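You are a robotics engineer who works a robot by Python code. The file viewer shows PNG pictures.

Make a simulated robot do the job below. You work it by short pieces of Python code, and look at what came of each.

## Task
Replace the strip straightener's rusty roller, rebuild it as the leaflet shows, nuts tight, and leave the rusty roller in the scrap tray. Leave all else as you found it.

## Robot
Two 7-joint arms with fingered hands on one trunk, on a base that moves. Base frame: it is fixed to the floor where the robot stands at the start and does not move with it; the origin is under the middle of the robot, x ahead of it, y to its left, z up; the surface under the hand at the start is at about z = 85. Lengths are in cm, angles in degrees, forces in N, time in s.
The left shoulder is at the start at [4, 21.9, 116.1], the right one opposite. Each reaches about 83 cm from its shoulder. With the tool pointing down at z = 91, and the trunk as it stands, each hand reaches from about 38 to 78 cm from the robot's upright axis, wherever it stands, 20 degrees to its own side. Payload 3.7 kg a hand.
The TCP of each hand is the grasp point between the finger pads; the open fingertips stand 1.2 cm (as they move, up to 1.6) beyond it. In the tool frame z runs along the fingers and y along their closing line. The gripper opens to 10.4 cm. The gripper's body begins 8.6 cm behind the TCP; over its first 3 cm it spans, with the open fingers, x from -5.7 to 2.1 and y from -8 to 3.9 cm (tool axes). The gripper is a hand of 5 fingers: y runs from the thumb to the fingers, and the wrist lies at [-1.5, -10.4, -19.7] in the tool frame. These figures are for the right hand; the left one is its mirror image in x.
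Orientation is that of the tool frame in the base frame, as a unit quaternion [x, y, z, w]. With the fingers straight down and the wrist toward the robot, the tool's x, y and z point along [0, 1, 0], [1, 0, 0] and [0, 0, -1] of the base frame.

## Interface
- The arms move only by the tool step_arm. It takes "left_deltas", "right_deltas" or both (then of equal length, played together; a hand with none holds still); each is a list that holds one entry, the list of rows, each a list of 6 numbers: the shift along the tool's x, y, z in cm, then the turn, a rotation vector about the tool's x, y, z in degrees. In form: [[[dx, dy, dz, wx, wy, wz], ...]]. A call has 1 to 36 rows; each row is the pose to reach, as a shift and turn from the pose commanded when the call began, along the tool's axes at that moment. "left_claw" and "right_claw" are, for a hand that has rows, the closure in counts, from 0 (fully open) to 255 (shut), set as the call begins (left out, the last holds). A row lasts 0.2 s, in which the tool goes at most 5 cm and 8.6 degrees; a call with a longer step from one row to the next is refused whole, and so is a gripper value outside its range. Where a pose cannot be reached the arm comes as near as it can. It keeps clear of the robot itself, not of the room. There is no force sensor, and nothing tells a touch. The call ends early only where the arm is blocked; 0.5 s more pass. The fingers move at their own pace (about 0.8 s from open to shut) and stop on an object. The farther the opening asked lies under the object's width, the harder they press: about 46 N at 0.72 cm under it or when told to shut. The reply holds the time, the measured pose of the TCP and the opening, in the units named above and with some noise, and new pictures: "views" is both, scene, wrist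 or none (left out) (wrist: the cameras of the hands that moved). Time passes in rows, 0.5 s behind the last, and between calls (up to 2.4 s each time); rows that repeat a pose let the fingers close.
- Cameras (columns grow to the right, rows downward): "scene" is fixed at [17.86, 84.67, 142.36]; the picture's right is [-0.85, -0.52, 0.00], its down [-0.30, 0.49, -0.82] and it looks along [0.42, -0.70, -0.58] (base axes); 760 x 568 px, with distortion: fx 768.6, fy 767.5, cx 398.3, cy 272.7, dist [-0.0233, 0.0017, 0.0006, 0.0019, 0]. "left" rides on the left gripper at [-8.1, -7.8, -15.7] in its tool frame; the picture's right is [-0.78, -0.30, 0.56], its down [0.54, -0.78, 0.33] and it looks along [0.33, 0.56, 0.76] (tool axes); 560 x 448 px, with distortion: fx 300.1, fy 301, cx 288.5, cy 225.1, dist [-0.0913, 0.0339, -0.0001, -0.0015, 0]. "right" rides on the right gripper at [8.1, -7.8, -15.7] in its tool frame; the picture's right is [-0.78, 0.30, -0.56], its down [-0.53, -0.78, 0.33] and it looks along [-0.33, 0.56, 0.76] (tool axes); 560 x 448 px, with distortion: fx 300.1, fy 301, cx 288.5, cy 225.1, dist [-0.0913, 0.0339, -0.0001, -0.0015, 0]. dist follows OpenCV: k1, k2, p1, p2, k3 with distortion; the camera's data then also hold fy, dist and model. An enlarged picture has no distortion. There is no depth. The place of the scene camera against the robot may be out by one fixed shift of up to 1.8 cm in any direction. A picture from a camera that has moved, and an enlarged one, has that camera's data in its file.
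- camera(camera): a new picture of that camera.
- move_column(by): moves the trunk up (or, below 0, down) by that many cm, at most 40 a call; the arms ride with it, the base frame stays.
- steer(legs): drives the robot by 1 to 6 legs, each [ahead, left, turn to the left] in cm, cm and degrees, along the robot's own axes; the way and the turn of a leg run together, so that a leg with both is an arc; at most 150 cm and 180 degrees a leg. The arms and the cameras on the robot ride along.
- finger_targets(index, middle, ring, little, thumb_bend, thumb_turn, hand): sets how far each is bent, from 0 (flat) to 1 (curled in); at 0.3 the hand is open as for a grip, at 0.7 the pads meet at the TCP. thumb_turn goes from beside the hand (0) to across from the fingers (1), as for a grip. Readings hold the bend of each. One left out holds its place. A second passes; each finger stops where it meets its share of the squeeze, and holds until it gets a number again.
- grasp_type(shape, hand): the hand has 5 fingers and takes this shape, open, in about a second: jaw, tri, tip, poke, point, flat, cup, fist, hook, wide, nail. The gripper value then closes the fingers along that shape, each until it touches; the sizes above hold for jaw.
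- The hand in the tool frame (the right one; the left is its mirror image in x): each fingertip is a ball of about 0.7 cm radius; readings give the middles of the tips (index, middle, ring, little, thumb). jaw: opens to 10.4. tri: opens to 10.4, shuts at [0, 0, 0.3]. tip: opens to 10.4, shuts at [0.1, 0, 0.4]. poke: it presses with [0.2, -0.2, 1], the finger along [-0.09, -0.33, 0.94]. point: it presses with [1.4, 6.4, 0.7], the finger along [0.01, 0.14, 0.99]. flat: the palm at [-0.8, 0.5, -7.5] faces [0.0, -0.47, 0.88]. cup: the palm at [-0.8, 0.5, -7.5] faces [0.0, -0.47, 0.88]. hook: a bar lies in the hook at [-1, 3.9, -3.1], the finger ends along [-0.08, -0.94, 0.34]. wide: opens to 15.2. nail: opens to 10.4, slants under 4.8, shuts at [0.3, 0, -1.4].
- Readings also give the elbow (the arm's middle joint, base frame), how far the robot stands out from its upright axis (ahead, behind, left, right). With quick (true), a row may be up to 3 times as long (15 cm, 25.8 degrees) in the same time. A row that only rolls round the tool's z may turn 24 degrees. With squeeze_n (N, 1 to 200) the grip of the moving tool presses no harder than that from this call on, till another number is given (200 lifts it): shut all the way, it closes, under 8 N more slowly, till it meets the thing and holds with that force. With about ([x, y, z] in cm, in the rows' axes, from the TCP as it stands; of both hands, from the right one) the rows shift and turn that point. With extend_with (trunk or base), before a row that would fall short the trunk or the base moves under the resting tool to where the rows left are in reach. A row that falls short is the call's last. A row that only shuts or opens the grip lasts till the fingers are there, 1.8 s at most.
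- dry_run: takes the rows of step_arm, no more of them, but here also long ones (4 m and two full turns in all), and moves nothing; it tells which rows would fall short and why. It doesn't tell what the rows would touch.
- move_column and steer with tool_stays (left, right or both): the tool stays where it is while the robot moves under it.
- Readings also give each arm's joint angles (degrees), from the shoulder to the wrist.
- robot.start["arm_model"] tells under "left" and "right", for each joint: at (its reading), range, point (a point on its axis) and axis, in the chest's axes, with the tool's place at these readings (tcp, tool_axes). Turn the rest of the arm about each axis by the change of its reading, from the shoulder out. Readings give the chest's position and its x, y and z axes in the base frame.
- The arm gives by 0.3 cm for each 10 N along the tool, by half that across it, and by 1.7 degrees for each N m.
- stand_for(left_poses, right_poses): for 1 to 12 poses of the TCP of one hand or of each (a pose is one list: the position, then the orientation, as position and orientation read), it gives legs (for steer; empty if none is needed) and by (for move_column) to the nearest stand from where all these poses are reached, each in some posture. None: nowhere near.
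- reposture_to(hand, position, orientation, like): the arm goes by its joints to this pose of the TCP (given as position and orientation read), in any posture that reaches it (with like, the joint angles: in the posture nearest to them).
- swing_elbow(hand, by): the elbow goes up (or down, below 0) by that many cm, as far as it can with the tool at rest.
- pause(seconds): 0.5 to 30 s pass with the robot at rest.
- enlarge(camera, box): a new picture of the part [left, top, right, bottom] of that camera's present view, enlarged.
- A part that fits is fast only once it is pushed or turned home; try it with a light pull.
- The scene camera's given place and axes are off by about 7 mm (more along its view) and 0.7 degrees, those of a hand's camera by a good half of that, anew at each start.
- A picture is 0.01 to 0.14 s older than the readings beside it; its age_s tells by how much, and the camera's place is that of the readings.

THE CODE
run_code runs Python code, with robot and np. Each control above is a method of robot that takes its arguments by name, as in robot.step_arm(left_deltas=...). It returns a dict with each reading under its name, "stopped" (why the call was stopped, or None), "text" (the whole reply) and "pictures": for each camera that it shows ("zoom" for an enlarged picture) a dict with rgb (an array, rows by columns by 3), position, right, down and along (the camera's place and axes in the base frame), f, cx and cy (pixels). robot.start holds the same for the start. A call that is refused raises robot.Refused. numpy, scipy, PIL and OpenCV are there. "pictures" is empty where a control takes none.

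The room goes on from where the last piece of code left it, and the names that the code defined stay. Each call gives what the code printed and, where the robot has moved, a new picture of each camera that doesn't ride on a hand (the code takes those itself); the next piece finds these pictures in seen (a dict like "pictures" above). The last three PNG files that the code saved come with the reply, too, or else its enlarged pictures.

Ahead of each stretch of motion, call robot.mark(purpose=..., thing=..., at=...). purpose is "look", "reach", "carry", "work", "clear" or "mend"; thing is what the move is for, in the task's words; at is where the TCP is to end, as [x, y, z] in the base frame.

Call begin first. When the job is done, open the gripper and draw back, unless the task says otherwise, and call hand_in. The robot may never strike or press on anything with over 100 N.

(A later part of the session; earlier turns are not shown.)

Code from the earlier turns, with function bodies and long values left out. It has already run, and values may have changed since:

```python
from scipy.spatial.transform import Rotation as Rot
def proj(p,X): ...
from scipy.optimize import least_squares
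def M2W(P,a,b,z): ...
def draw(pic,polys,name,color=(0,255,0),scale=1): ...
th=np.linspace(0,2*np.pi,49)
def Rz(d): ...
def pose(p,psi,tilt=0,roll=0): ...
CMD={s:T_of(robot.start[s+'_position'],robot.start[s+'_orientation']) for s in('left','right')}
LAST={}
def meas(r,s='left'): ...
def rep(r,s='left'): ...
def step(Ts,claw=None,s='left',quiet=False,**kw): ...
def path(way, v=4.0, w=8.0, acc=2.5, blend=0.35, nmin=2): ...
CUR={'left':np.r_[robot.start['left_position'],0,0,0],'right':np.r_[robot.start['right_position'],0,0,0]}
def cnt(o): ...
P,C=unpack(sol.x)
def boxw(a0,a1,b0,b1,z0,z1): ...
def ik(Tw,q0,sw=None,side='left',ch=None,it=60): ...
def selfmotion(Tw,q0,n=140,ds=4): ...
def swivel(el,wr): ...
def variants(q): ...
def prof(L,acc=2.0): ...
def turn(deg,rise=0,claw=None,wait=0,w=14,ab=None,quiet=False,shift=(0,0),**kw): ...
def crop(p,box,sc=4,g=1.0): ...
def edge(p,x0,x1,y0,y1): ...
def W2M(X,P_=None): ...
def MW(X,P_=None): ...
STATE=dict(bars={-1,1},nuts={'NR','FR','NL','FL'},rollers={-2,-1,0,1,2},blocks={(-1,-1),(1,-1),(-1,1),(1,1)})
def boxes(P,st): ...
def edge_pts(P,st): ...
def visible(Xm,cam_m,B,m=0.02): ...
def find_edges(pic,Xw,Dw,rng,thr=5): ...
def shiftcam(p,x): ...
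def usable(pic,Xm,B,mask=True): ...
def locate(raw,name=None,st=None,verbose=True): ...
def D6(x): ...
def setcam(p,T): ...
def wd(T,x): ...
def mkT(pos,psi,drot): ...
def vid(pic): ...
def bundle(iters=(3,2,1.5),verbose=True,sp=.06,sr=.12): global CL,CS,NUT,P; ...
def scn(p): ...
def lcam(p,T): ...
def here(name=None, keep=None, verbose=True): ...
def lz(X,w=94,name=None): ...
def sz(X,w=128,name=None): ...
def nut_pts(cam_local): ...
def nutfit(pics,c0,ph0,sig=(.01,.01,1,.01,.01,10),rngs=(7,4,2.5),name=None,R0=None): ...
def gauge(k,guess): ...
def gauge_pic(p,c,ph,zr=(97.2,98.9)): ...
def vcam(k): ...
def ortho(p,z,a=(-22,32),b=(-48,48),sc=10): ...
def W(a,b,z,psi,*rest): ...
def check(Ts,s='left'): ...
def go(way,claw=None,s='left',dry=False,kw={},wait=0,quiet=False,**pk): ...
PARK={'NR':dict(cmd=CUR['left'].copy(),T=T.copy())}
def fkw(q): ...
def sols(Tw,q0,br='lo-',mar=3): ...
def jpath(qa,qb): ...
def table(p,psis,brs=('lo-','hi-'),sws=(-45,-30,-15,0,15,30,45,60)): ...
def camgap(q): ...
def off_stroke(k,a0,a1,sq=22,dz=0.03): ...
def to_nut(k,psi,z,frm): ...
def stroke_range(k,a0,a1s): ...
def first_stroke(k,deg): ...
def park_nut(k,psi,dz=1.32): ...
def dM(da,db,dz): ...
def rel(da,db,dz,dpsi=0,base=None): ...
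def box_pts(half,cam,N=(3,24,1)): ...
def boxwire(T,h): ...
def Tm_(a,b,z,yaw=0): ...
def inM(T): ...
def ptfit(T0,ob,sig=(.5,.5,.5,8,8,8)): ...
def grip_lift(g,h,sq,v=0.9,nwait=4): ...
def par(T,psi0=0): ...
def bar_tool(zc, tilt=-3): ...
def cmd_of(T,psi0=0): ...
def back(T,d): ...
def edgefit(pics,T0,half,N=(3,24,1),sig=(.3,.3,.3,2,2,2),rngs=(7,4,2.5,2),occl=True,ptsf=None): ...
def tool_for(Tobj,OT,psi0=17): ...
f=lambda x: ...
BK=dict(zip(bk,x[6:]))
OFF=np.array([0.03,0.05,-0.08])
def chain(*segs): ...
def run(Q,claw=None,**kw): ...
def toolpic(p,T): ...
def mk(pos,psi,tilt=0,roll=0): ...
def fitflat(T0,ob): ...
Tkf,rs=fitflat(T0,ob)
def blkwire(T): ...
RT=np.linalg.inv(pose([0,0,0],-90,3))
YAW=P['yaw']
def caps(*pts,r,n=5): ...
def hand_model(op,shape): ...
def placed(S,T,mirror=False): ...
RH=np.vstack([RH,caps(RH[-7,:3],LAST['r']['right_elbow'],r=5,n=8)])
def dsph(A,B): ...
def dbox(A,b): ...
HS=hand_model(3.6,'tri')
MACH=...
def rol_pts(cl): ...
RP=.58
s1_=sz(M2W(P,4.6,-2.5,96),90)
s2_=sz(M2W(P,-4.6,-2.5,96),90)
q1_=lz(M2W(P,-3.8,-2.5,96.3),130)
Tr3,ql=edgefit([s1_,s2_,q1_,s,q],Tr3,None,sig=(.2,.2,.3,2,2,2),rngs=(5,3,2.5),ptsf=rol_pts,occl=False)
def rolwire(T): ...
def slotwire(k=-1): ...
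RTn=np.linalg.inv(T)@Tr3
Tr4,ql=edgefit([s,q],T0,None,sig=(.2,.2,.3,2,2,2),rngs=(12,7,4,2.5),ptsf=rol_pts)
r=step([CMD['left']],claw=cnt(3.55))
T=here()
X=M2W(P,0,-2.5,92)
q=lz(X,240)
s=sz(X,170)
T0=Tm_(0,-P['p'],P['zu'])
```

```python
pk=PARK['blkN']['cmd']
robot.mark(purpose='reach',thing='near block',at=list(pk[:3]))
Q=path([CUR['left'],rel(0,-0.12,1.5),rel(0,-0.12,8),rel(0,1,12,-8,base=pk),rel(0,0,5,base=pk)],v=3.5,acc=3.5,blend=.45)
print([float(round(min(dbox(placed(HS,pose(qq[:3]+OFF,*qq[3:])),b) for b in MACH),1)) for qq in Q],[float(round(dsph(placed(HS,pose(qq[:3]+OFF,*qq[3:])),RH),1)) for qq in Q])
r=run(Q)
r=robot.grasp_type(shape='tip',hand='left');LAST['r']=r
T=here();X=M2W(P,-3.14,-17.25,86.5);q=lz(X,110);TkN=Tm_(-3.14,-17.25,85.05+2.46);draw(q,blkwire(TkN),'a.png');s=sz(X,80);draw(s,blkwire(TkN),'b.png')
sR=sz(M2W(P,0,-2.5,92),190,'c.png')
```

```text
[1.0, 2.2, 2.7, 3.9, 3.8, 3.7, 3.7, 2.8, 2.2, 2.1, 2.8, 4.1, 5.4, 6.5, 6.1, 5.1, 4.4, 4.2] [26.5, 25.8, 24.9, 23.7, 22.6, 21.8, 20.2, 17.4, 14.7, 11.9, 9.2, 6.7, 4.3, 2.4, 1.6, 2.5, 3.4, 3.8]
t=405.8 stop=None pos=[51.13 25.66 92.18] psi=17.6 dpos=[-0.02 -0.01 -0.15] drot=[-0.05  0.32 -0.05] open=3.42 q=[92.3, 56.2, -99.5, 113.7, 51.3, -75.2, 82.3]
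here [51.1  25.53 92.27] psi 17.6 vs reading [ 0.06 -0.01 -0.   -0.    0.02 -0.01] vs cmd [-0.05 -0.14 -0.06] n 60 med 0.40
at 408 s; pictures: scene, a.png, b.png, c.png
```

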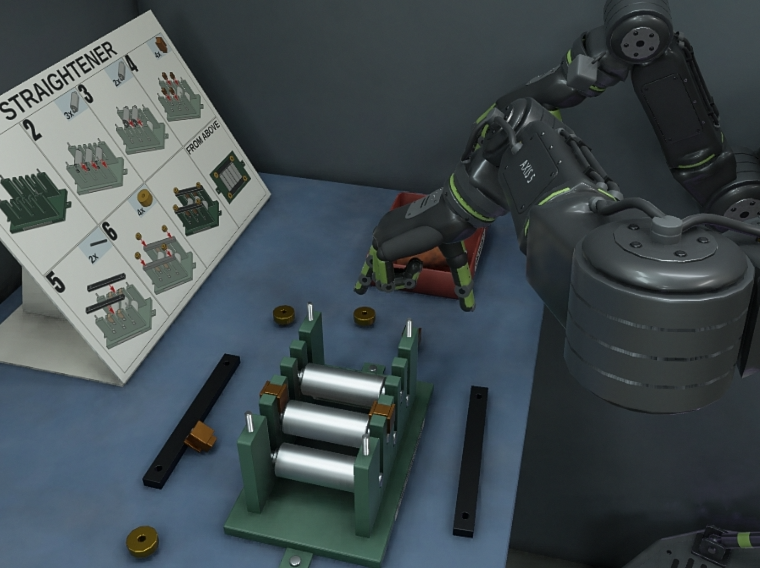

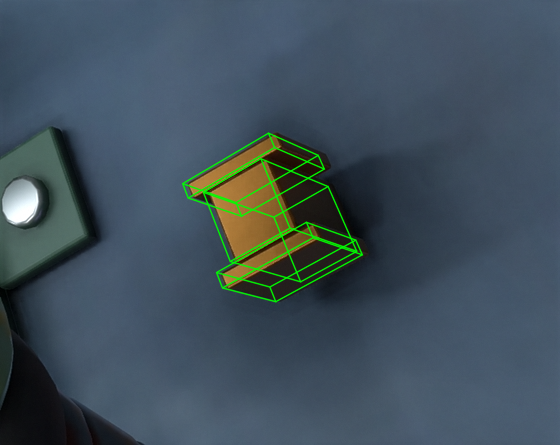

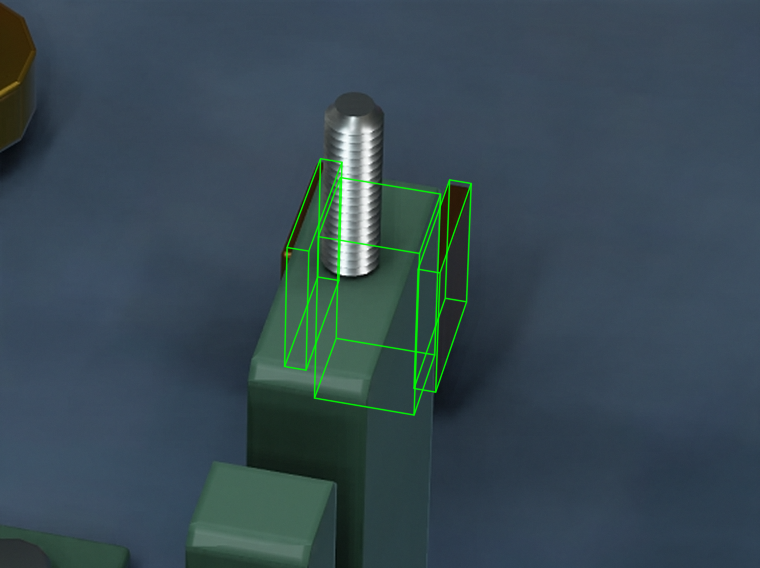

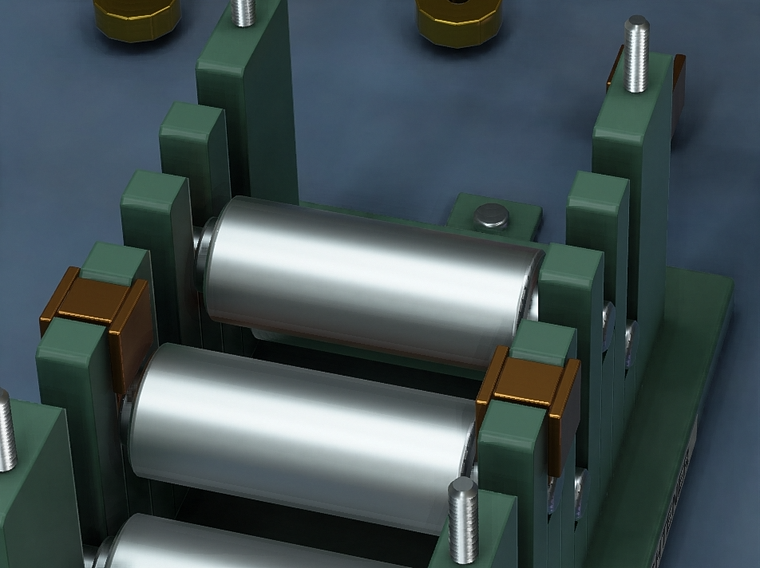

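```python
err=T[:3,3]-CMD['left'][:3,3];err=0.5*(err+OFF)
g=[*(M2W(P,-3.12,-17.28,87.22)-err),YAW]
r=go([g],claw=cnt(3.3),v=1.3,acc=2)
T=here();q=lz(X,110);draw(q,blkwire(TkN),'c.png');print((np.linalg.inv(T)@TkN)[:3,3])
assert np.abs((np.linalg.inv(T)@TkN)[:2,3]).max()<.25
robot.mark(purpose='carry',thing='near block',at=list(M2W(P,-P['A'],-2.5,94.8)))
r=step([CMD['left']],claw=cnt(1.05),squeeze_n=15);print(r['left_fingertips']);assert 1.1<r['left_opening']<1.7
KT=np.linalg.inv(meas(r))@TkN
hov=W(-P['A'],-P['p'],97.95,YAW)
Q=path([CUR['left'],rel(0,0,13.3),W(-P['A'],-P['p'],100.6,YAW),hov],v=2.6,acc=4,blend=.4)
KS=np.array(caps((0,0,.2),(0,0,1.7),r=.95))
print([float(round(min(dbox(placed(KS,pose(qq[:3]+OFF,*qq[3:])),b) for b in MACH),1)) for qq in Q])
r=run(Q);print(r['left_fingertips'])
T=here();X=M2W(P,-P['A'],-2.5,96.5);q=lz(X,120,'a.png');s=sz(X,100,'b.png');print(inM(T@KT))
```

```text
t=411.3 stop=None pos=[50.98 25.87 87.16] psi=17.4 dpos=[-0.07  0.11 -0.13] drot=[ 0.02  0.41 -0.22] open=2.92 q=[85.9, 55.5, -101.2, 112.0, 44.4, -71.1, 85.6]
here [50.99 25.83 87.14] psi 17.5 vs reading [ 0.01 -0.04 -0.02 -0.02  0.    0.05] vs cmd [-0.06  0.07 -0.16] n 31 med 0.28
[-0.1  -0.01 -0.37]
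t=412.4 stop=None pos=[51.   25.9  87.16] psi=17.6 dpos=[-0.05  0.14 -0.13] drot=[ 0.04  0.25 -0.06] open=1.57 q=[85.9, 55.5, -101.2, 112.0, 44.4, -71.1, 85.6]
[[-0.1, 1.08, 0.36], [0.87, -0.37, -4.87], [2.51, -0.68, -5.66], [3.55, -0.79, -6.46], [0.02, -1.6, 0.33]]
[5.3, 5.3, 5.6, 6.7, 7.3, 7.0, 6.1, 4.6, 2.4, 1.0, 1.7, 2.8, 1.5, 0.5, 0.2]
t=415.8 stop=None pos=[44.82 39.27 97.99] psi=17.6 dpos=[-0.02  0.05 -0.04] drot=[ 0.04  0.25 -0.06] open=1.48 q=[98.0, 83.1, -93.6, 120.0, 62.1, -72.5, 58.3]
[[-0.1, 1.08, 0.36], [0.75, -0.16, -5.93], [2.51, -0.47, -6.59], [3.7, -0.5, -7.11], [-0.05, -1.51, 0.33]]
here [44.81 39.2  97.96] psi 17.5 vs reading [-0.01 -0.07 -0.03 -0.04  0.08 -0.08] vs cmd [-0.03 -0.02 -0.07] n 120 med 0.30
[-5.01 -2.7  98.31 -0.01  0.09 -0.08]
at 416 s; pictures: scene, c.png, a.png, b.png
```

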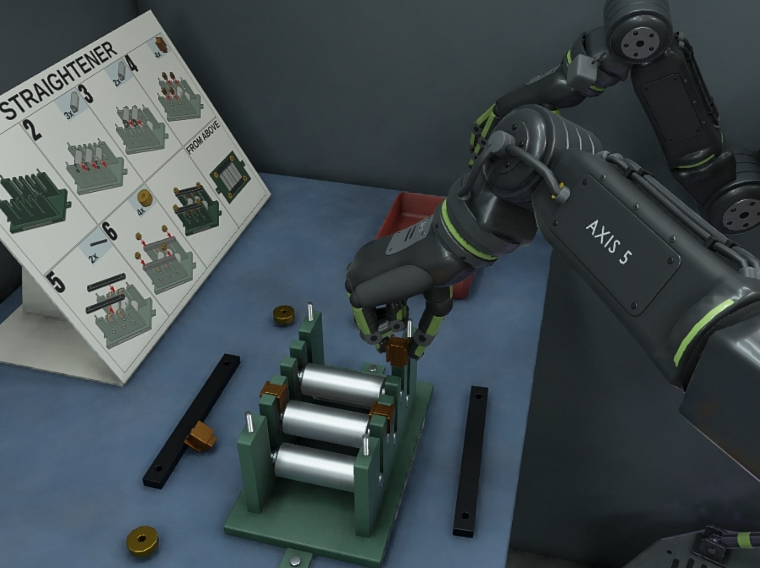

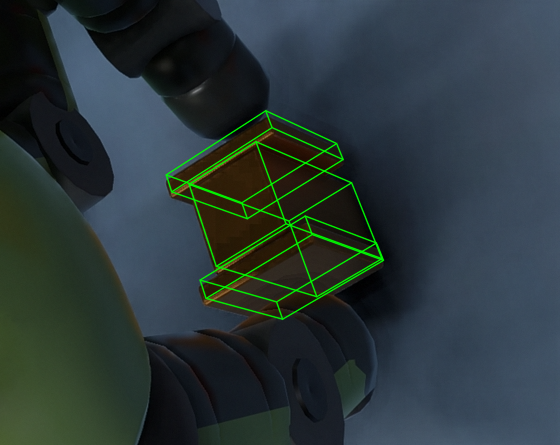

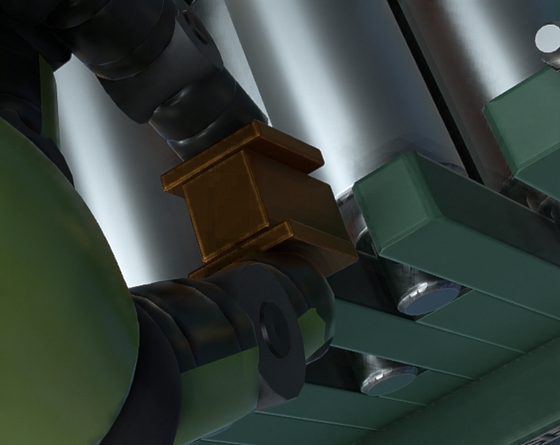

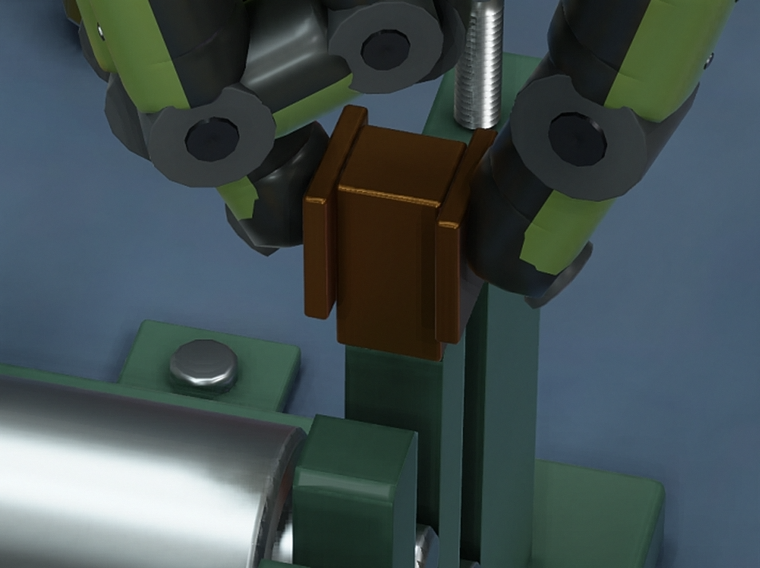

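```python
def blkfit(T0,ob):
    return ptfit(T0,[(p,uv,eval(e,{},BK)) for p,uv,e in ob],sig=(1,1,1,20,20,20))
ob=[(s,(339,185),'wa,wb,0'),(s,(439,204),'-wa,wb,0'),(s,(338,343),'wa,wb,-H'),(s,(441,361),'-wa,wb,-H'),(s,(368,126),'wa,-wb,0'),(s,(466,142),'-wa,-wb,0'),
(s,(305,197),'fo,fw,0'),(s,(328,200),'fi,fw,0'),(s,(346,105),'fo,-fw,0'),(s,(368,108),'fi,-fw,0'),(s,(306,316),'fo,fw,-fh'),(s,(328,320),'fi,fw,-fh'),(s,(438,221),'-fi,fw,0'),(s,(460,225),'-fo,fw,0'),(s,(459,345),'-fo,fw,-fh'),
(q,(181,184),'wa,wb,0'),(q,(244,151),'wa,-wb,0'),(q,(270,226),'-wa,-wb,0'),(q,(204,263),'-wa,wb,0'),(q,(161,175),'fo,fw,0'),(q,(255,120),'fo,-fw,0'),(q,(331,185),'wa,-wb,-H'),(q,(359,259),'-wa,-wb,-H')]
Tk,rs=blkfit(T@KT,ob);print(inM(Tk),np.abs(rs).max(),'foot',W2M((Tk@[0,0,-2.45,1])[:3]))
P_zp=P['zp'];P['zp']=94.97
draw(q,blkwire(Tk)+slotwire(),'a.png');draw(s,blkwire(Tk)+slotwire(),'b.png');P['zp']=P_zp
```

```text
[-5.1  -2.62 98.29 -0.35  0.68 -2.3 ] 3.886788063674885 foot [[-5.12 -2.63 95.84]]
at 416 s; pictures: a.png, b.png
```

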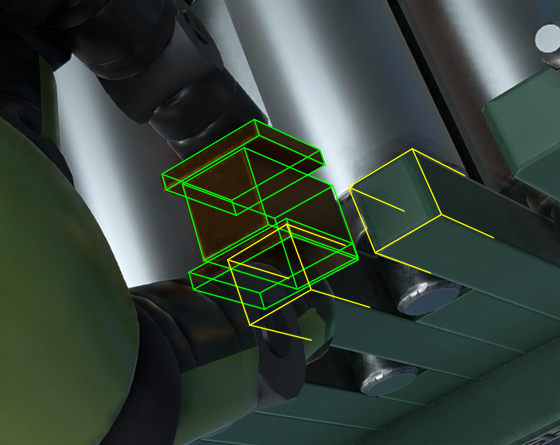

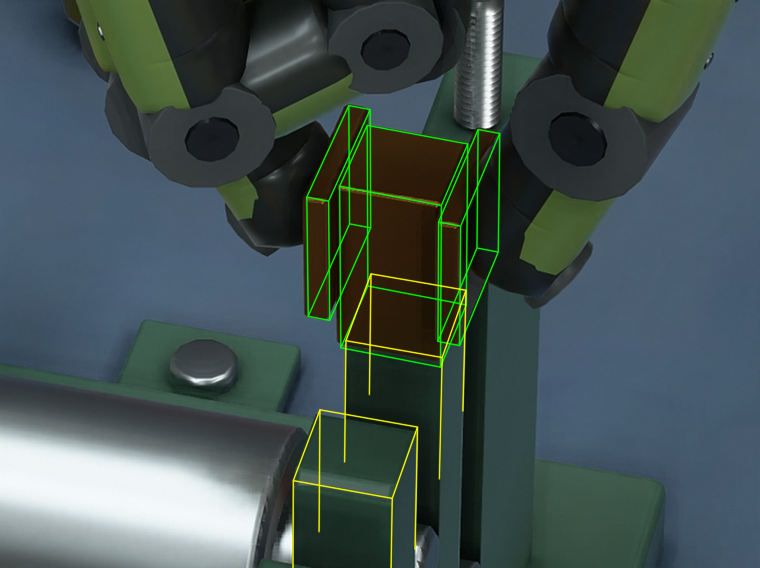

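```python
def blk_pts(cl):
    B_=BK;parts=[((0,0,-1.23),(B_['wa'],B_['wb'],1.23))]+[((s_*(B_['fo']+B_['fi'])/2,0,-B_['fh']/2),((B_['fo']-B_['fi'])/2,B_['fw'],B_['fh']/2)) for s_ in(-1,1)]
    Bx={i:tuple(np.c_[np.array(c)-hh,np.array(c)+hh].ravel()) for i,(c,hh) in enumerate(parts)};X=[];D=[]
    for i,(c,hh) in enumerate(parts):
        x,d=box_pts(hh,cl-np.array(c),N=(4,3,5) if i==0 else (1,5,5));X.append(x+c);D.append(d)
    X=np.vstack(X);D=np.vstack(D);ok=visible(X,cl,Bx,m=.01);return X[ok],D[ok]
KT=np.linalg.inv(T)@Tk
def blk_now(a_,z_,names=('a.png','b.png')):
    T=here();X=M2W(P,a_,-2.5,z_);q=lz(X,120);s=sz(X,110);T0=T@KT
    Tk,ql=edgefit([q,s],T0,None,sig=(.15,.15,.3,3,3,3),rngs=(7,4,3),ptsf=blk_pts);print('by hand',inM(T0),'fit',inM(Tk),ql,'foot',W2M((Tk@[0,0,-2.45,1])[:3]))
    draw(q,blkwire(Tk),names[0]);draw(s,blkwire(Tk),names[1]);return T,Tk
robot.mark(purpose='work',thing='near block',at=list(M2W(P,-P['A'],-2.5,94.8)))
r=go([rel(0.22,0.14,-0.6,2.3)],v=0.4,acc=1.5)
T,Tk=blk_now(-P['A'],96)
```

```text
t=416.8 stop=None pos=[44.97 39.42 97.31] psi=19.8 dpos=[-0.04 -0.   -0.12] drot=[-0.09  0.07 -0.14] open=1.48 q=[97.2, 82.8, -94.0, 119.9, 60.4, -72.8, 61.2]
here [44.97 39.47 97.34] psi 19.8 vs reading [ 0.    0.05  0.03  0.02  0.07 -0.01] vs cmd [-0.04  0.05 -0.09] n 117 med 0.31
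by hand [-4.86 -2.41 97.67 -0.49  0.51 -0.01] fit [-4.86 -2.42 97.74 -0.38  0.61  0.41] (121, 0.48) foot [[-4.88 -2.43 95.29]]
at 417 s; pictures: scene, a.png, b.png
```

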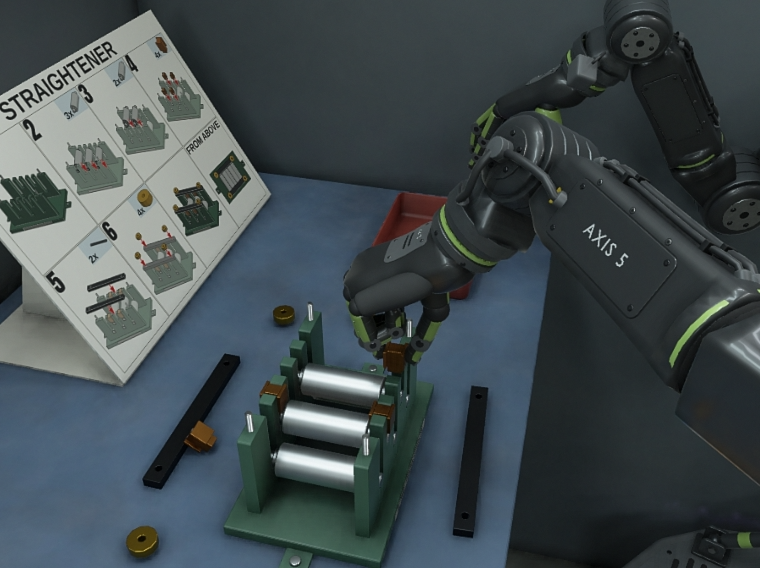

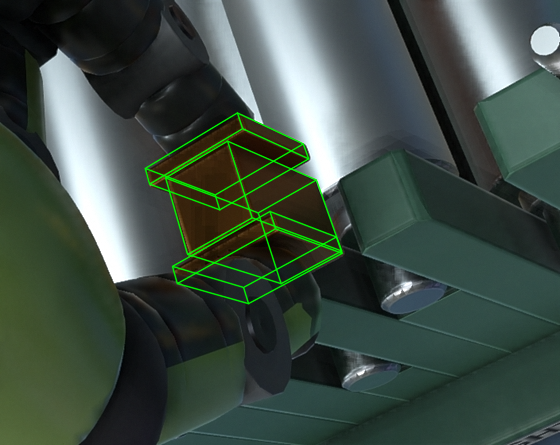

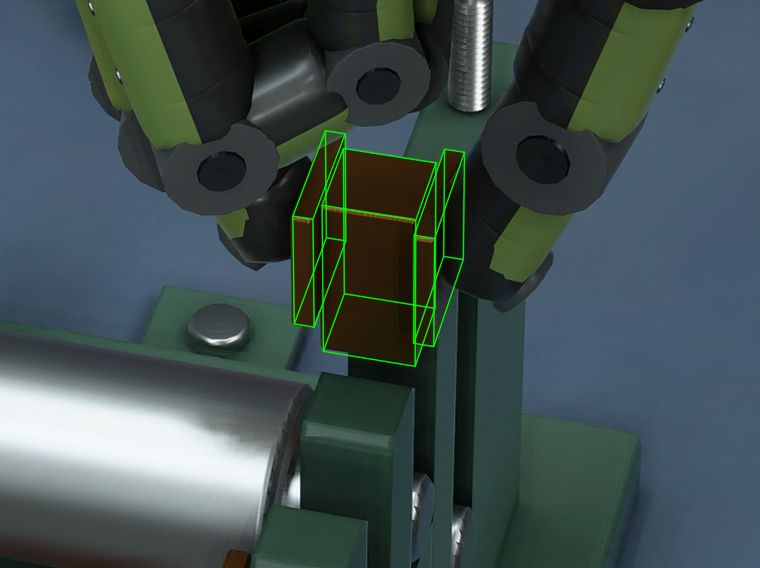

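```python
r=go([rel(-0.02,-0.06,-0.15),rel(-0.02,-0.06,-1.45)],v=0.35,acc=1.5,blend=.3);print(r['left_fingertips'])
T,Tk=blk_now(-P['A'],95.3)
```

```text
t=418.2 stop=None pos=[45.04 39.19 96.42] psi=19.8 dpos=[ 0.03 -0.17  0.44] drot=[ 0.22 -0.29 -0.14] open=1.49 q=[95.6, 82.6, -94.6, 119.9, 58.6, -71.2, 62.4]
[[-0.06, 1.35, 0.45], [0.75, -0.16, -5.93], [2.51, -0.47, -6.59], [3.7, -0.5, -7.11], [-0.03, -1.5, 0.22]]
here [45.04 39.35 96.44] psi 19.8 vs reading [ 0.    0.16  0.02 -0.01  0.06  0.  ] vs cmd [ 0.03 -0.01  0.46] n 117 med 0.33
by hand [-4.83 -2.55 96.76 -0.33  0.08  0.  ] fit [-4.73 -2.51 96.81  0.65  2.29 -0.28] (113, 0.5) foot [[-4.83 -2.48 94.36]]
at 418 s; pictures: scene, a.png, b.png
```

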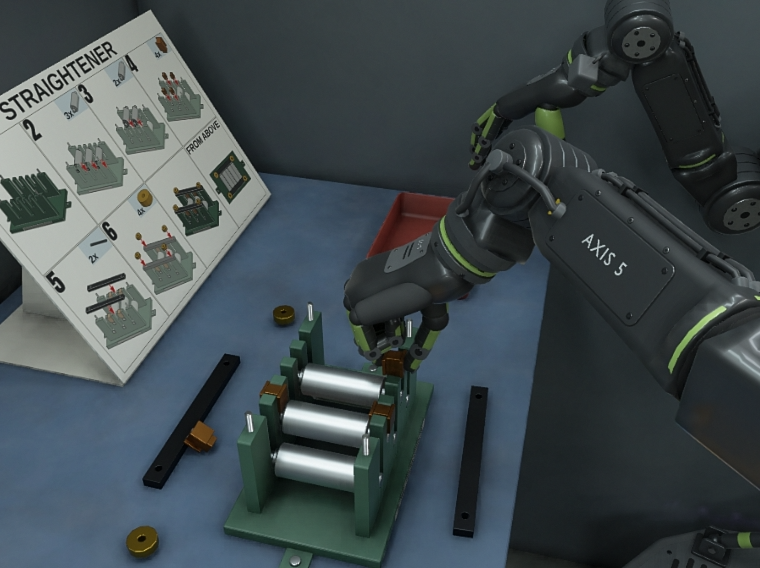

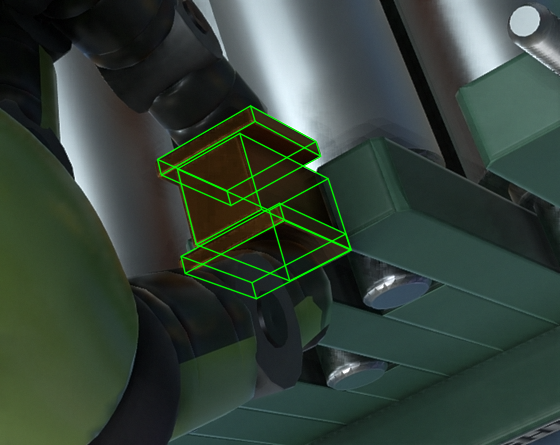

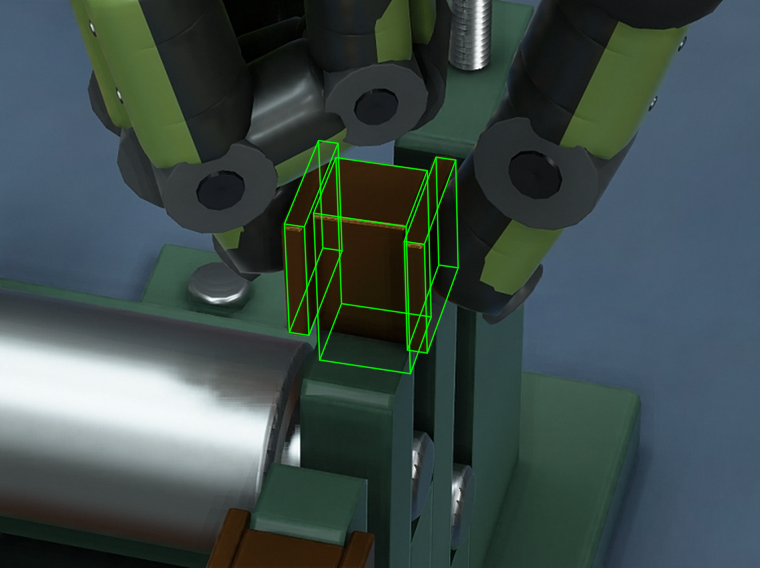

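```python
r=go([rel(-0.03,0,0.45),rel(-0.14,0,0.4),rel(-0.14,0,0.0)],v=0.2,acc=1.2,blend=.2);print(r['left_fingertips'])
T,Tk=blk_now(-P['A'],95.3)
```

```text
t=419.4 stop=None pos=[44.86 39.48 96.06] psi=19.8 dpos=[-0.01  0.16  0.08] drot=[ 0.16  0.03 -0.14] open=1.48 q=[95.2, 82.9, -94.6, 120.3, 58.4, -71.1, 62.5]
[[-0.06, 1.35, 0.45], [0.75, -0.16, -5.93], [2.51, -0.47, -6.59], [3.7, -0.5, -7.11], [-0.15, -1.49, 0.28]]
here [44.91 39.38 96.04] psi 19.7 vs reading [ 0.05 -0.1  -0.02 -0.08  0.05 -0.05] vs cmd [0.03 0.07 0.06] n 120 med 0.29
by hand [-4.95 -2.48 96.37 -0.36  0.41 -0.05] fit [-4.87 -2.5  96.42  0.07  1.35  1.6 ] (104, 0.39) foot [[-4.93 -2.5  93.97]]
at 419 s; pictures: scene, a.png, b.png
```

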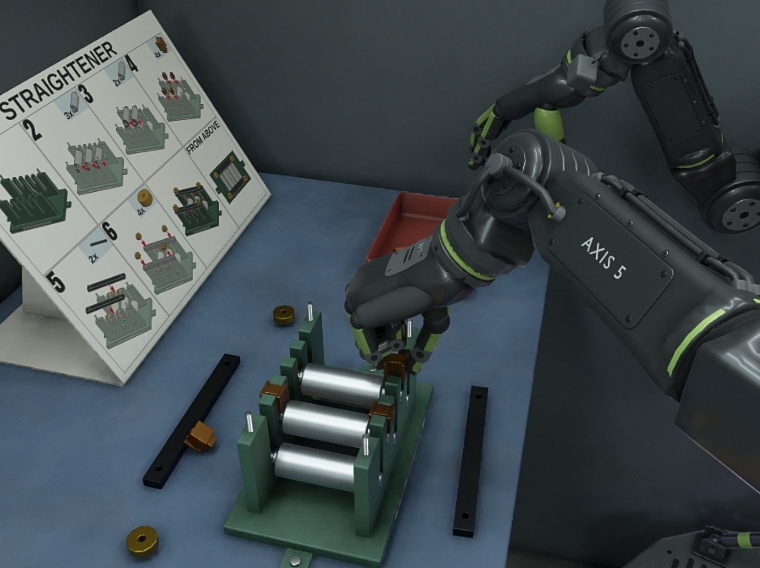

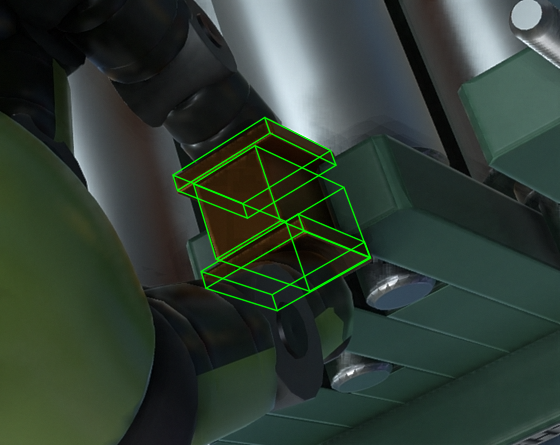

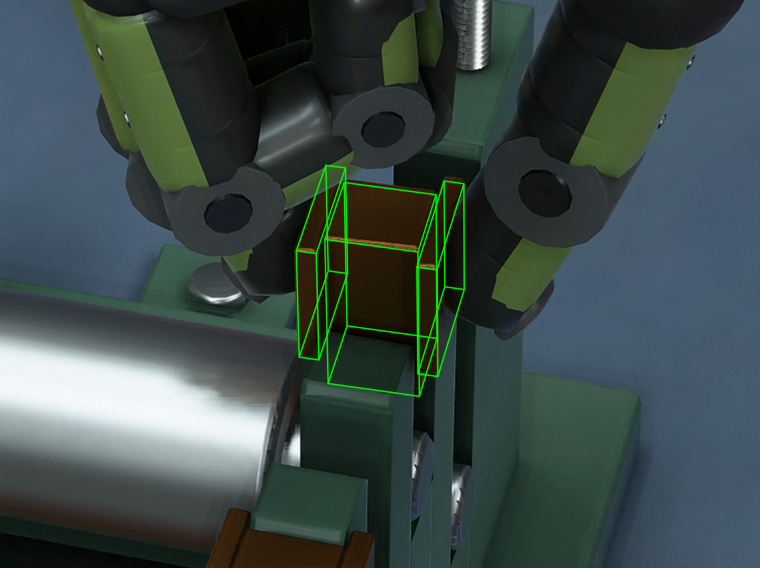

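```python
r=go([rel(0.0,-0.02,-1.17,-0.5)],v=0.4,acc=1.5);print(r['left_fingertips'])
robot.mark(purpose='clear',thing='near block',at=list(M2W(P,-P['A'],-2.5,99)))
r=step([CMD['left']],claw=cnt(3.3))
T=here();X=M2W(P,-P['A'],-2.5,94.5);q=lz(X,120);s=sz(X,110)
T0=Tm_(-P['A'],-P['p'],95.02);Tk,ql=edgefit([q,s],T0,None,sig=(.05,.05,.3,1,1,1),rngs=(9,5,3),ptsf=blk_pts);print(inM(Tk),ql)
draw(q,blkwire(T0),'a.png');draw(s,blkwire(T0)+blkwire(Tm_(-P['A'],P['p'],95.02)),'b.png');STATE['blocks'].add((-1,-1))
sk=sz(M2W(P,13.4,1.8,86.2),70,'c.png')
```

```text
t=420.6 stop=None pos=[44.85 39.38 94.9 ] psi=19.8 dpos=[-0.03  0.08  0.09] drot=[0.   0.   0.36] open=1.46 q=[93.7, 82.9, -95.4, 120.4, 56.6, -69.5, 63.7]
[[-0.06, 1.35, 0.45], [0.75, -0.16, -5.93], [2.51, -0.47, -6.59], [3.7, -0.5, -7.11], [-0.13, -1.49, 0.2]]
t=421.9 stop=None pos=[44.8  39.34 94.89] psi=19.2 dpos=[-0.08  0.04  0.08] drot=[-0.09  0.07 -0.21] open=3.44 q=[93.6, 83.0, -95.3, 120.2, 57.1, -69.2, 63.0]
here [44.83 39.33 94.86] psi 19.2 vs reading [ 0.03 -0.01 -0.03  0.01  0.12 -0.02] vs cmd [-0.05  0.03  0.05] n 117 med 0.29
[-4.94 -2.51 94.92  0.03 -0.25 -1.19] (89, 0.46)
at 422 s; pictures: scene, a.png, b.png, c.png
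```

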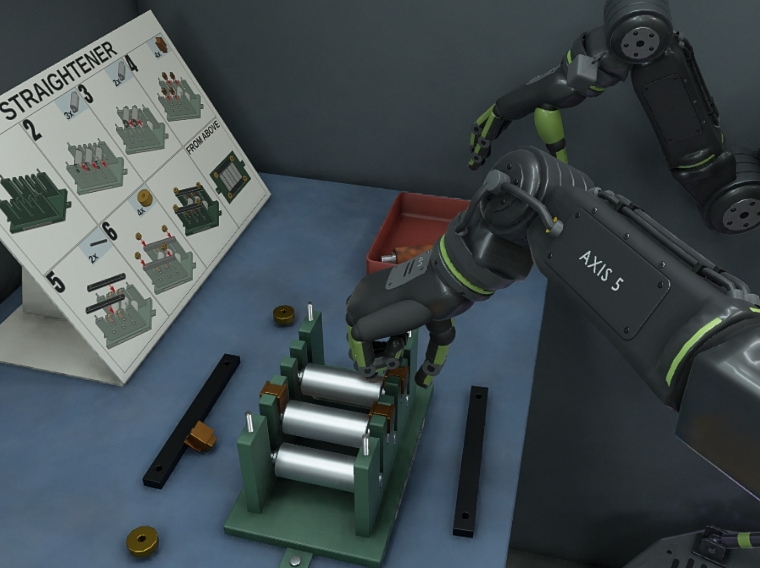

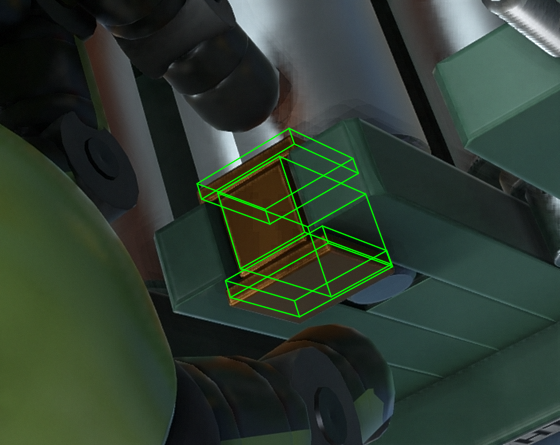

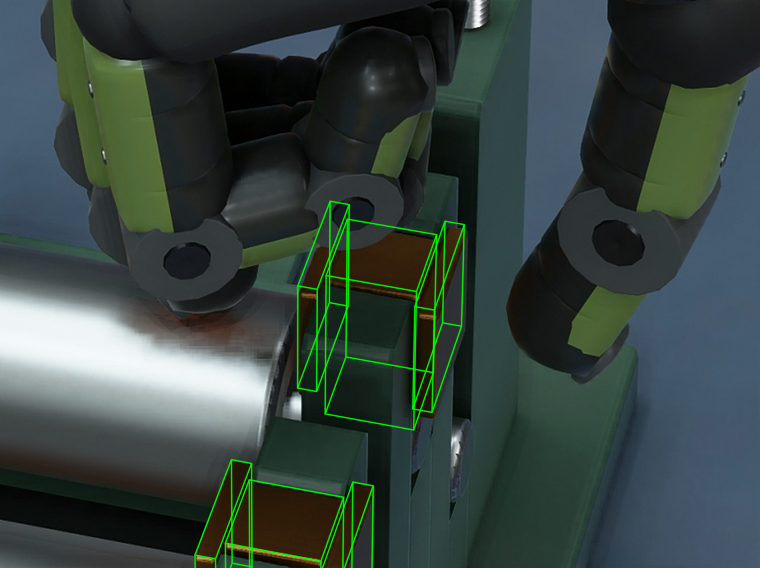

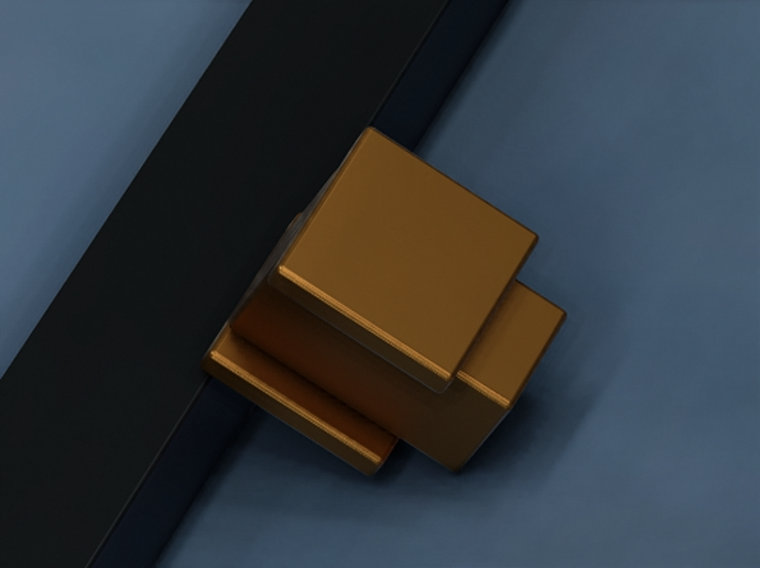

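```python
B_=BK;ob=[(sk,(370,127),(B_['fo'],B_['fw'],0)),(sk,(539,235),(B_['fo'],B_['fw'],-B_['fh'])),(sk,(451,379),(B_['fo'],-B_['fw'],-B_['fh'])),(sk,(278,268),(B_['fo'],-B_['fw'],0)),
(sk,(567,312),(B_['wa'],B_['wb'],-2.45)),(sk,(511,407),(B_['wa'],-B_['wb'],-2.45)),(sk,(458,472),(-B_['wa'],-B_['wb'],-2.45)),(sk,(211,351),(-B_['fi'],-B_['fw'],0)),(sk,(382,460),(-B_['fi'],-B_['fw'],-B_['fh'])),(sk,(372,476),(-B_['fo'],-B_['fw'],-B_['fh']))]
def f(x):
    T_=wd(Tkf,x);return np.r_[np.concatenate([proj(p,(T_@np.r_[X,1])[:3])[0]-uv for p,uv,X in ob]),[((T_@[-B_['wa'],s_*B_['wb'],-2.45,1])[2]-85.03)/.01 for s_ in(-1,1)]]
x=least_squares(f,np.zeros(6)).x;Tkl=wd(Tkf,x);print(W2M(Tkl[:3,3]),(Rz(-YAW)@Tkl[:3,:3]).round(2),np.abs(f(x)).max(),'flange corner',W2M((Tkl@[-B_['fo'],0,0,1])[:3]))
TH=np.degrees(np.arcsin(Tkl[2,2]));print('slope',TH)
pp=(Tkl@[0,0,-.6,1])[:3];print(W2M(pp))
def pinch_pose(pp,psi,roll):
    T_=pose([0,0,0],psi,0,roll);T_[:3,3]=pp-T_[:3,:3]@[0,0,.33];return T_
for al in(-8,-4,0,4,8,12):
    Tp=pinch_pose(pp,YAW+90,al);g=cmd_of(Tp,107);print(al,end=' ');go([rel(0,0,6),cmd_of(back(Tp,13),107),g],dry=True)
Tp=pinch_pose(pp,YAW+90,12)
print(robot.stand_for(left_poses=[[float(v) for v in np.r_[Tp[:3,3],Rot.from_matrix(Tp[:3,:3]).as_quat()]]])['text'])
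HT=hand_model(1.0,'tip');ROL=np.array(sum([caps(M2W(P,-3.7,k*2.5,P['zu']),M2W(P,3.7,k*2.5,P['zu']),r=1.5,n=9) for k in(-1,1)],[]))
for be in(40,45,50,57,62):
    A=placed(HT,pinch_pose(M2W(P,4.9,-2.5,95.85),YAW+90,-be));A2=A[np.linalg.norm(A[:,:3]-M2W(P,4.9,-2.5,95.85),axis=1)>3.2];print(be,round(min(dbox(A2,b) for b in MACH),1),round(dsph(A,ROL),1),round(dsph(A,RH),1))
```

```text
[[14.11  2.17 86.88]] [[-0.55 -0.01  0.84]
 [ 0.01 -1.   -0.  ]
 [ 0.84  0.01  0.55]] 4.600088515835523 flange corner [[14.61  2.16 86.12]]
slope 33.35277336719123
[[13.61  2.18 86.55]]
-8 18 every row is in reach
-4 18 every row is in reach
0 18 left hand would fall short: row 17, 18 (row 17: the arm is stretched; short by 1.2 cm and 0.0 degrees; the last pose is in reach with the trunk moved by -5.0 cm; with extend_with the robot looks for a place from which the rows are in reach)
4 18 left hand would fall short: row 14, 15, 16, 17, 18 (row 14: the arm is stretched; short by 1.9 cm and 4.0 degrees; no clear posture reaches the last pose from here; it does with the base 10.0 cm ahead and 0.0 to the left; it does with the tool turned by [9.0, -29.0, 0.0] degrees about the base axes; with extend_with the robot looks for a place from which the rows are in reach)
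8 18 left hand would fall short: row 13, 14, 15, 16, 17, 18 (row 13: the arm is stretched; short by 0.8 cm and 3.0 degrees; no clear posture reaches the last pose from here; it does with the base 10.0 cm ahead and 0.0 to the left; it does with the tool turned by [9.0, -29.0, 0.0] degrees about the base axes; with extend_with the robot looks for a place from which the rows are in reach)
12 18 left hand would fall short: row 13, 14, 15, 16, 17, 18 (row 13: the arm is stretched; short by 1.8 cm and 7.0 degrees; no clear posture reaches the last pose from here; it does with the base 10.0 cm ahead and 0.0 to the left; it does with the tool turned by [9.0, -29.0, 0.0] degrees about the base axes; with extend_with the robot looks for a place from which the rows are in reach)
legs: [[15.0, 15.0, 0.0]]
by: 0.0
40 1.2 1.9 9.4
45 1.1 1.9 9.2
50 1.1 1.7 9.3
57 0.2 1.0 9.9
62 -0.4 0.5 10.6
at 422 s; pictures: scene
```

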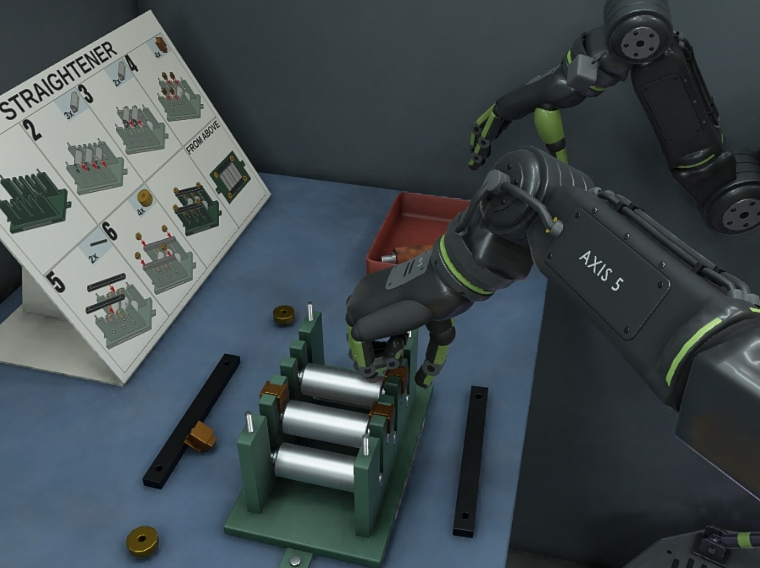

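```python
robot.mark(purpose='mend',thing='far block',at=list(pp))
r=go([rel(0,0,5.5),W(2,0,101.5,55)],v=3.5,acc=3,blend=.45)
T=here();Tpre=T.copy();Tmpre=meas(r)
r=robot.steer(legs=[[6.67,2.12,0]]);LAST['r']=r;print(r['text'])
d=meas(r)[:3,3]-Tmpre[:3,3];print(d)
CUR['left'][:3]+=d*[1,1,0];CMD['left']=pose(CUR['left'][:3],*CUR['left'][3:]);rep(r)
print(robot.dry_run(left_deltas=[[[0,0,0,0,0,0]]])['text']);print((CMD['left'][:3,:3]@np.array(r['left_fingertips']).T).T+CMD['left'][:3,3])
T=here('a.png')
```

```text
t=424.1 stop=None pos=[ 50.54  43.81 101.66] psi=55.0 dpos=[-0.12  0.12  0.08] drot=[-0.18  0.18 -0.02] open=3.45 q=[102.1, 67.2, -94.4, 100.9, 58.9, -93.8, 85.5]
here [ 50.53  43.76 101.64] psi 54.9 vs reading [-0.01 -0.05 -0.02 -0.1   0.01 -0.05] vs cmd [-0.13  0.08  0.06] n 107 med 0.35
time_s: 425.7
left_position: [57.48, 45.92, 101.49]
left_orientation: [0.302, 0.953, -0.001, -0.001]
left_opening: 3.45
left_shape: tip
left_bend: [0.57, 0.93, 0.95, 0.96, 0.56, 1.0]
left_fingertips: [[-0.03, 2.42, 0.45], [0.94, -0.36, -4.74], [2.58, -0.63, -5.62], [3.69, -0.89, -6.2], [0.0, -2.52, 0.39]]
left_joint angles: [102.1, 67.3, -94.4, 101.1, 58.8, -93.9, 85.5]
left_elbow: [24.96, 52.68, 118.35]
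right_position: [55.87, 6.0, 98.05]
right_orientation: [0.707, 0.708, -0.001, -0.001]
right_opening: 10.36
right_shape: jaw
right_bend: [0.3, 0.3, 0.3, 0.3, 0.3, 0.97]
right_fingertips: [[0.51, 5.79, 0.28], [-1.1, 5.9, 0.46], [-2.77, 5.88, -0.06], [-4.35, 5.76, -1.89], [-0.01, -5.98, 0.22]]
right_joint angles: [44.2, -16.2, -32.6, 100.9, -10.6, -115.5, 30.3]
right_elbow: [33.45, -9.74, 95.32]
trunk travel left (down, up): [-39.3, 7.8]
robot x, y, heading: [6.83, 1.93, 0.1]
stands out: [56.7, 34.7, 57.3, 28.3]
chest position: [7.18, 2.34, 115.58]
chest axes: [[1.0, 0.0, -0.0027], [0.0, 1.0, -0.0025], [0.0027, 0.0025, 1.0]]
[ 6.94  2.11 -0.17]
t=425.7 stop=None pos=[ 57.48  45.92 101.49] psi=54.8 dpos=[-0.12  0.12 -0.09] drot=[-0.07  0.14 -0.17] open=3.45 q=[102.1, 67.3, -94.4, 101.1, 58.8, -93.9, 85.5]
every row is in reach
left fingertips at the last pose, as now bent (base frame): [[58.9, 47.8, 101.1], [56.5, 46.1, 106.3], [55.0, 46.7, 107.2], [53.9, 47.3, 107.8], [56.0, 43.8, 101.3]]
[[ 59.01  47.76 101.13]
 [ 56.62  46.04 106.32]
 [ 55.12  46.76 107.2 ]
 [ 54.07  47.18 107.78]
 [ 56.15  43.73 101.19]]
here [ 57.46  45.84 101.57] psi 54.9 vs reading [-0.02 -0.08  0.08  0.04 -0.08  0.08] vs cmd [-0.14  0.04 -0.01] n 112 med 0.38
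at 426 s; pictures: scene, a.png
```

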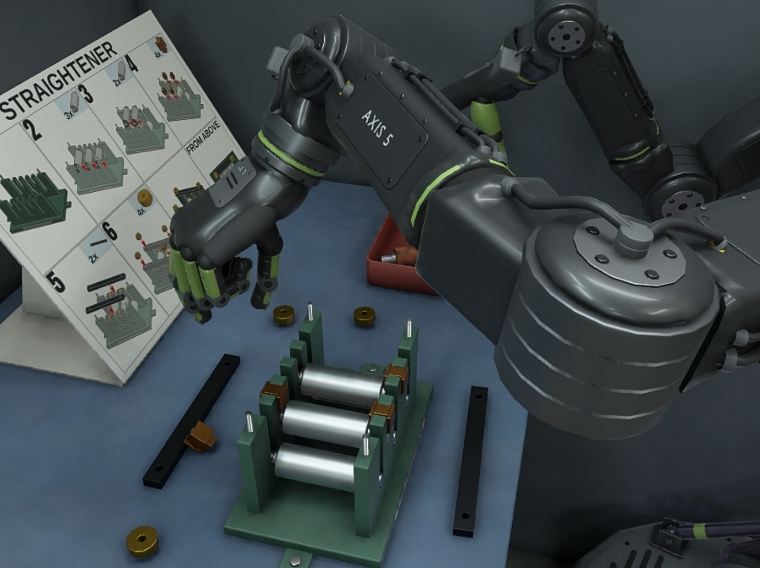

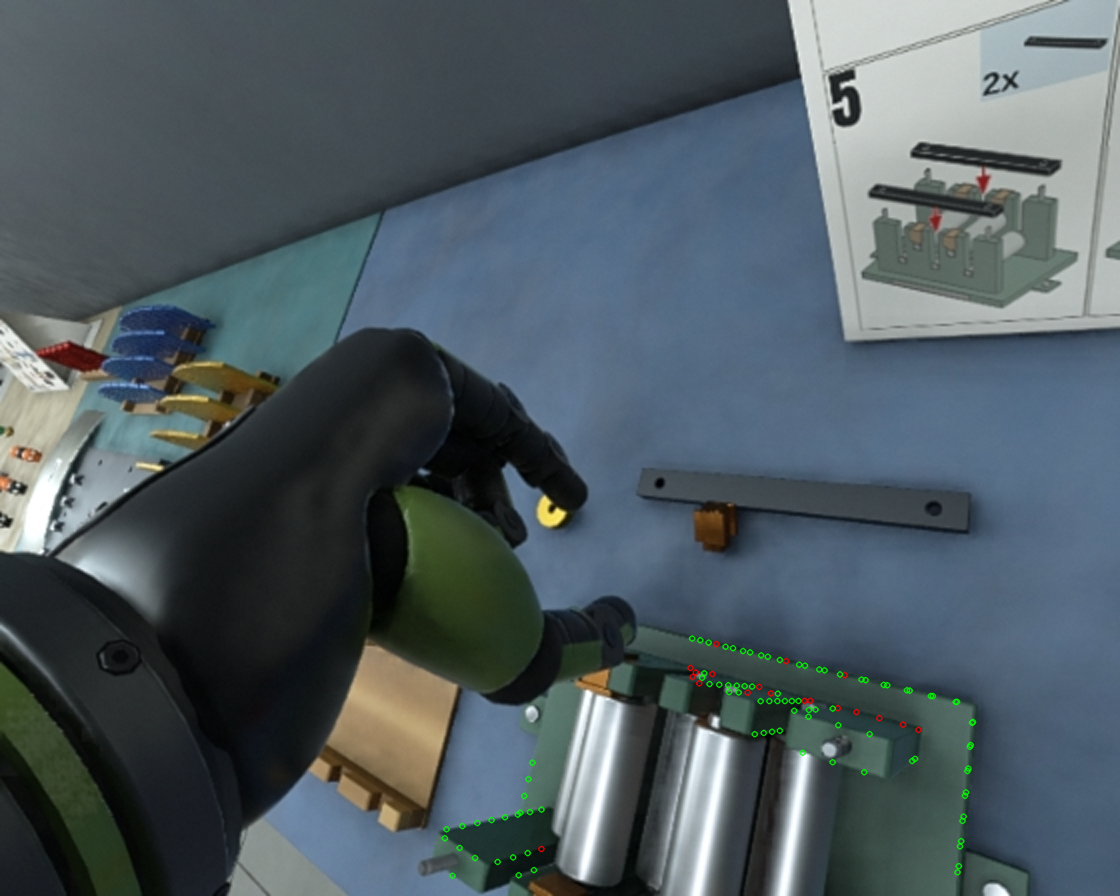

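```python
CUR['left'][:3]+=[-0.12,0.03,0.03];CMD['left']=pose(CUR['left'][:3],*CUR['left'][3:]);OFF=np.array([0.0,0.03,-0.05])
RH=placed(hand_model(10.4,'jaw'),meas(LAST['r'],'right'),True);RH=np.vstack([RH,caps(RH[-7,:3],LAST['r']['right_elbow'],r=5,n=8)])
q=lz(pp,94);Tkl2,ql=edgefit([q,sk],Tkl,None,sig=(.15,.15,.15,3,3,3),rngs=(6,4,3),ptsf=blk_pts);print(W2M(Tkl[:3,3]),W2M(Tkl2[:3,3]),(Rz(-YAW)@Tkl2[:3,:3]).round(2),ql)
draw(q,blkwire(Tkl2),'c.png')
pp=(Tkl2@[0,0,-.6,1])[:3];AL=9;Tp=pinch_pose(pp,YAW+90,AL)
way=[cmd_of(back(Tp,13.5),107),cmd_of(back(Tp,2.6),107)];way[0][3]-=14;way[0][5]=3
assert go(way+[cmd_of(Tp,107)],dry=True)
Q=path([CUR['left']]+way,v=3,acc=3,blend=.45);HO=hand_model(3,'tip')
print([float(round(min(dbox(placed(HO,pose(qq[:3]+OFF,*qq[3:])),b) for b in MACH),1)) for qq in Q])
r=run(Q,claw=cnt(2.8));print(r['left_fingertips'])
T=here();q=lz(pp+[0,0,1],150);s=sz(pp+[0,0,1],128);draw(q,blkwire(Tkl2),'a.png');draw(s,blkwire(Tkl2),'b.png');print(np.linalg.inv(T)@np.r_[pp,1])
```

```text
[[14.11  2.17 86.88]] [[14.16  2.17 86.83]] [[-0.54 -0.02  0.84]
 [ 0.02 -1.   -0.01]
 [ 0.84  0.01  0.54]] (152, 0.36)
11 every row is in reach
[5.7, 5.9, 6.3, 7.2, 8.2, 8.8, 7.6, 5.9, 4.7, 4.3, 4.2]
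t=428.3 stop=None pos=[61.37 49.42 89.19] psi=107.5 dpos=[-0.2  -0.03 -0.26] drot=[-0.01  0.05 -0.09] open=2.61 q=[85.1, 38.2, -94.5, 46.7, 62.1, -105.1, 111.2]
[[0.01, 2.07, 0.4], [0.88, -0.42, -4.71], [2.54, -0.71, -5.39], [3.66, -0.82, -6.23], [0.03, -2.25, 0.31]]
here [61.35 49.41 89.21] psi 107.5 vs reading [-0.02 -0.01  0.02 -0.02  0.    0.  ] vs cmd [-0.22 -0.04 -0.24] n 45 med 0.48
[-0.2   0.    2.71  1.  ]
at 428 s; pictures: scene, c.png, a.png, b.png
```

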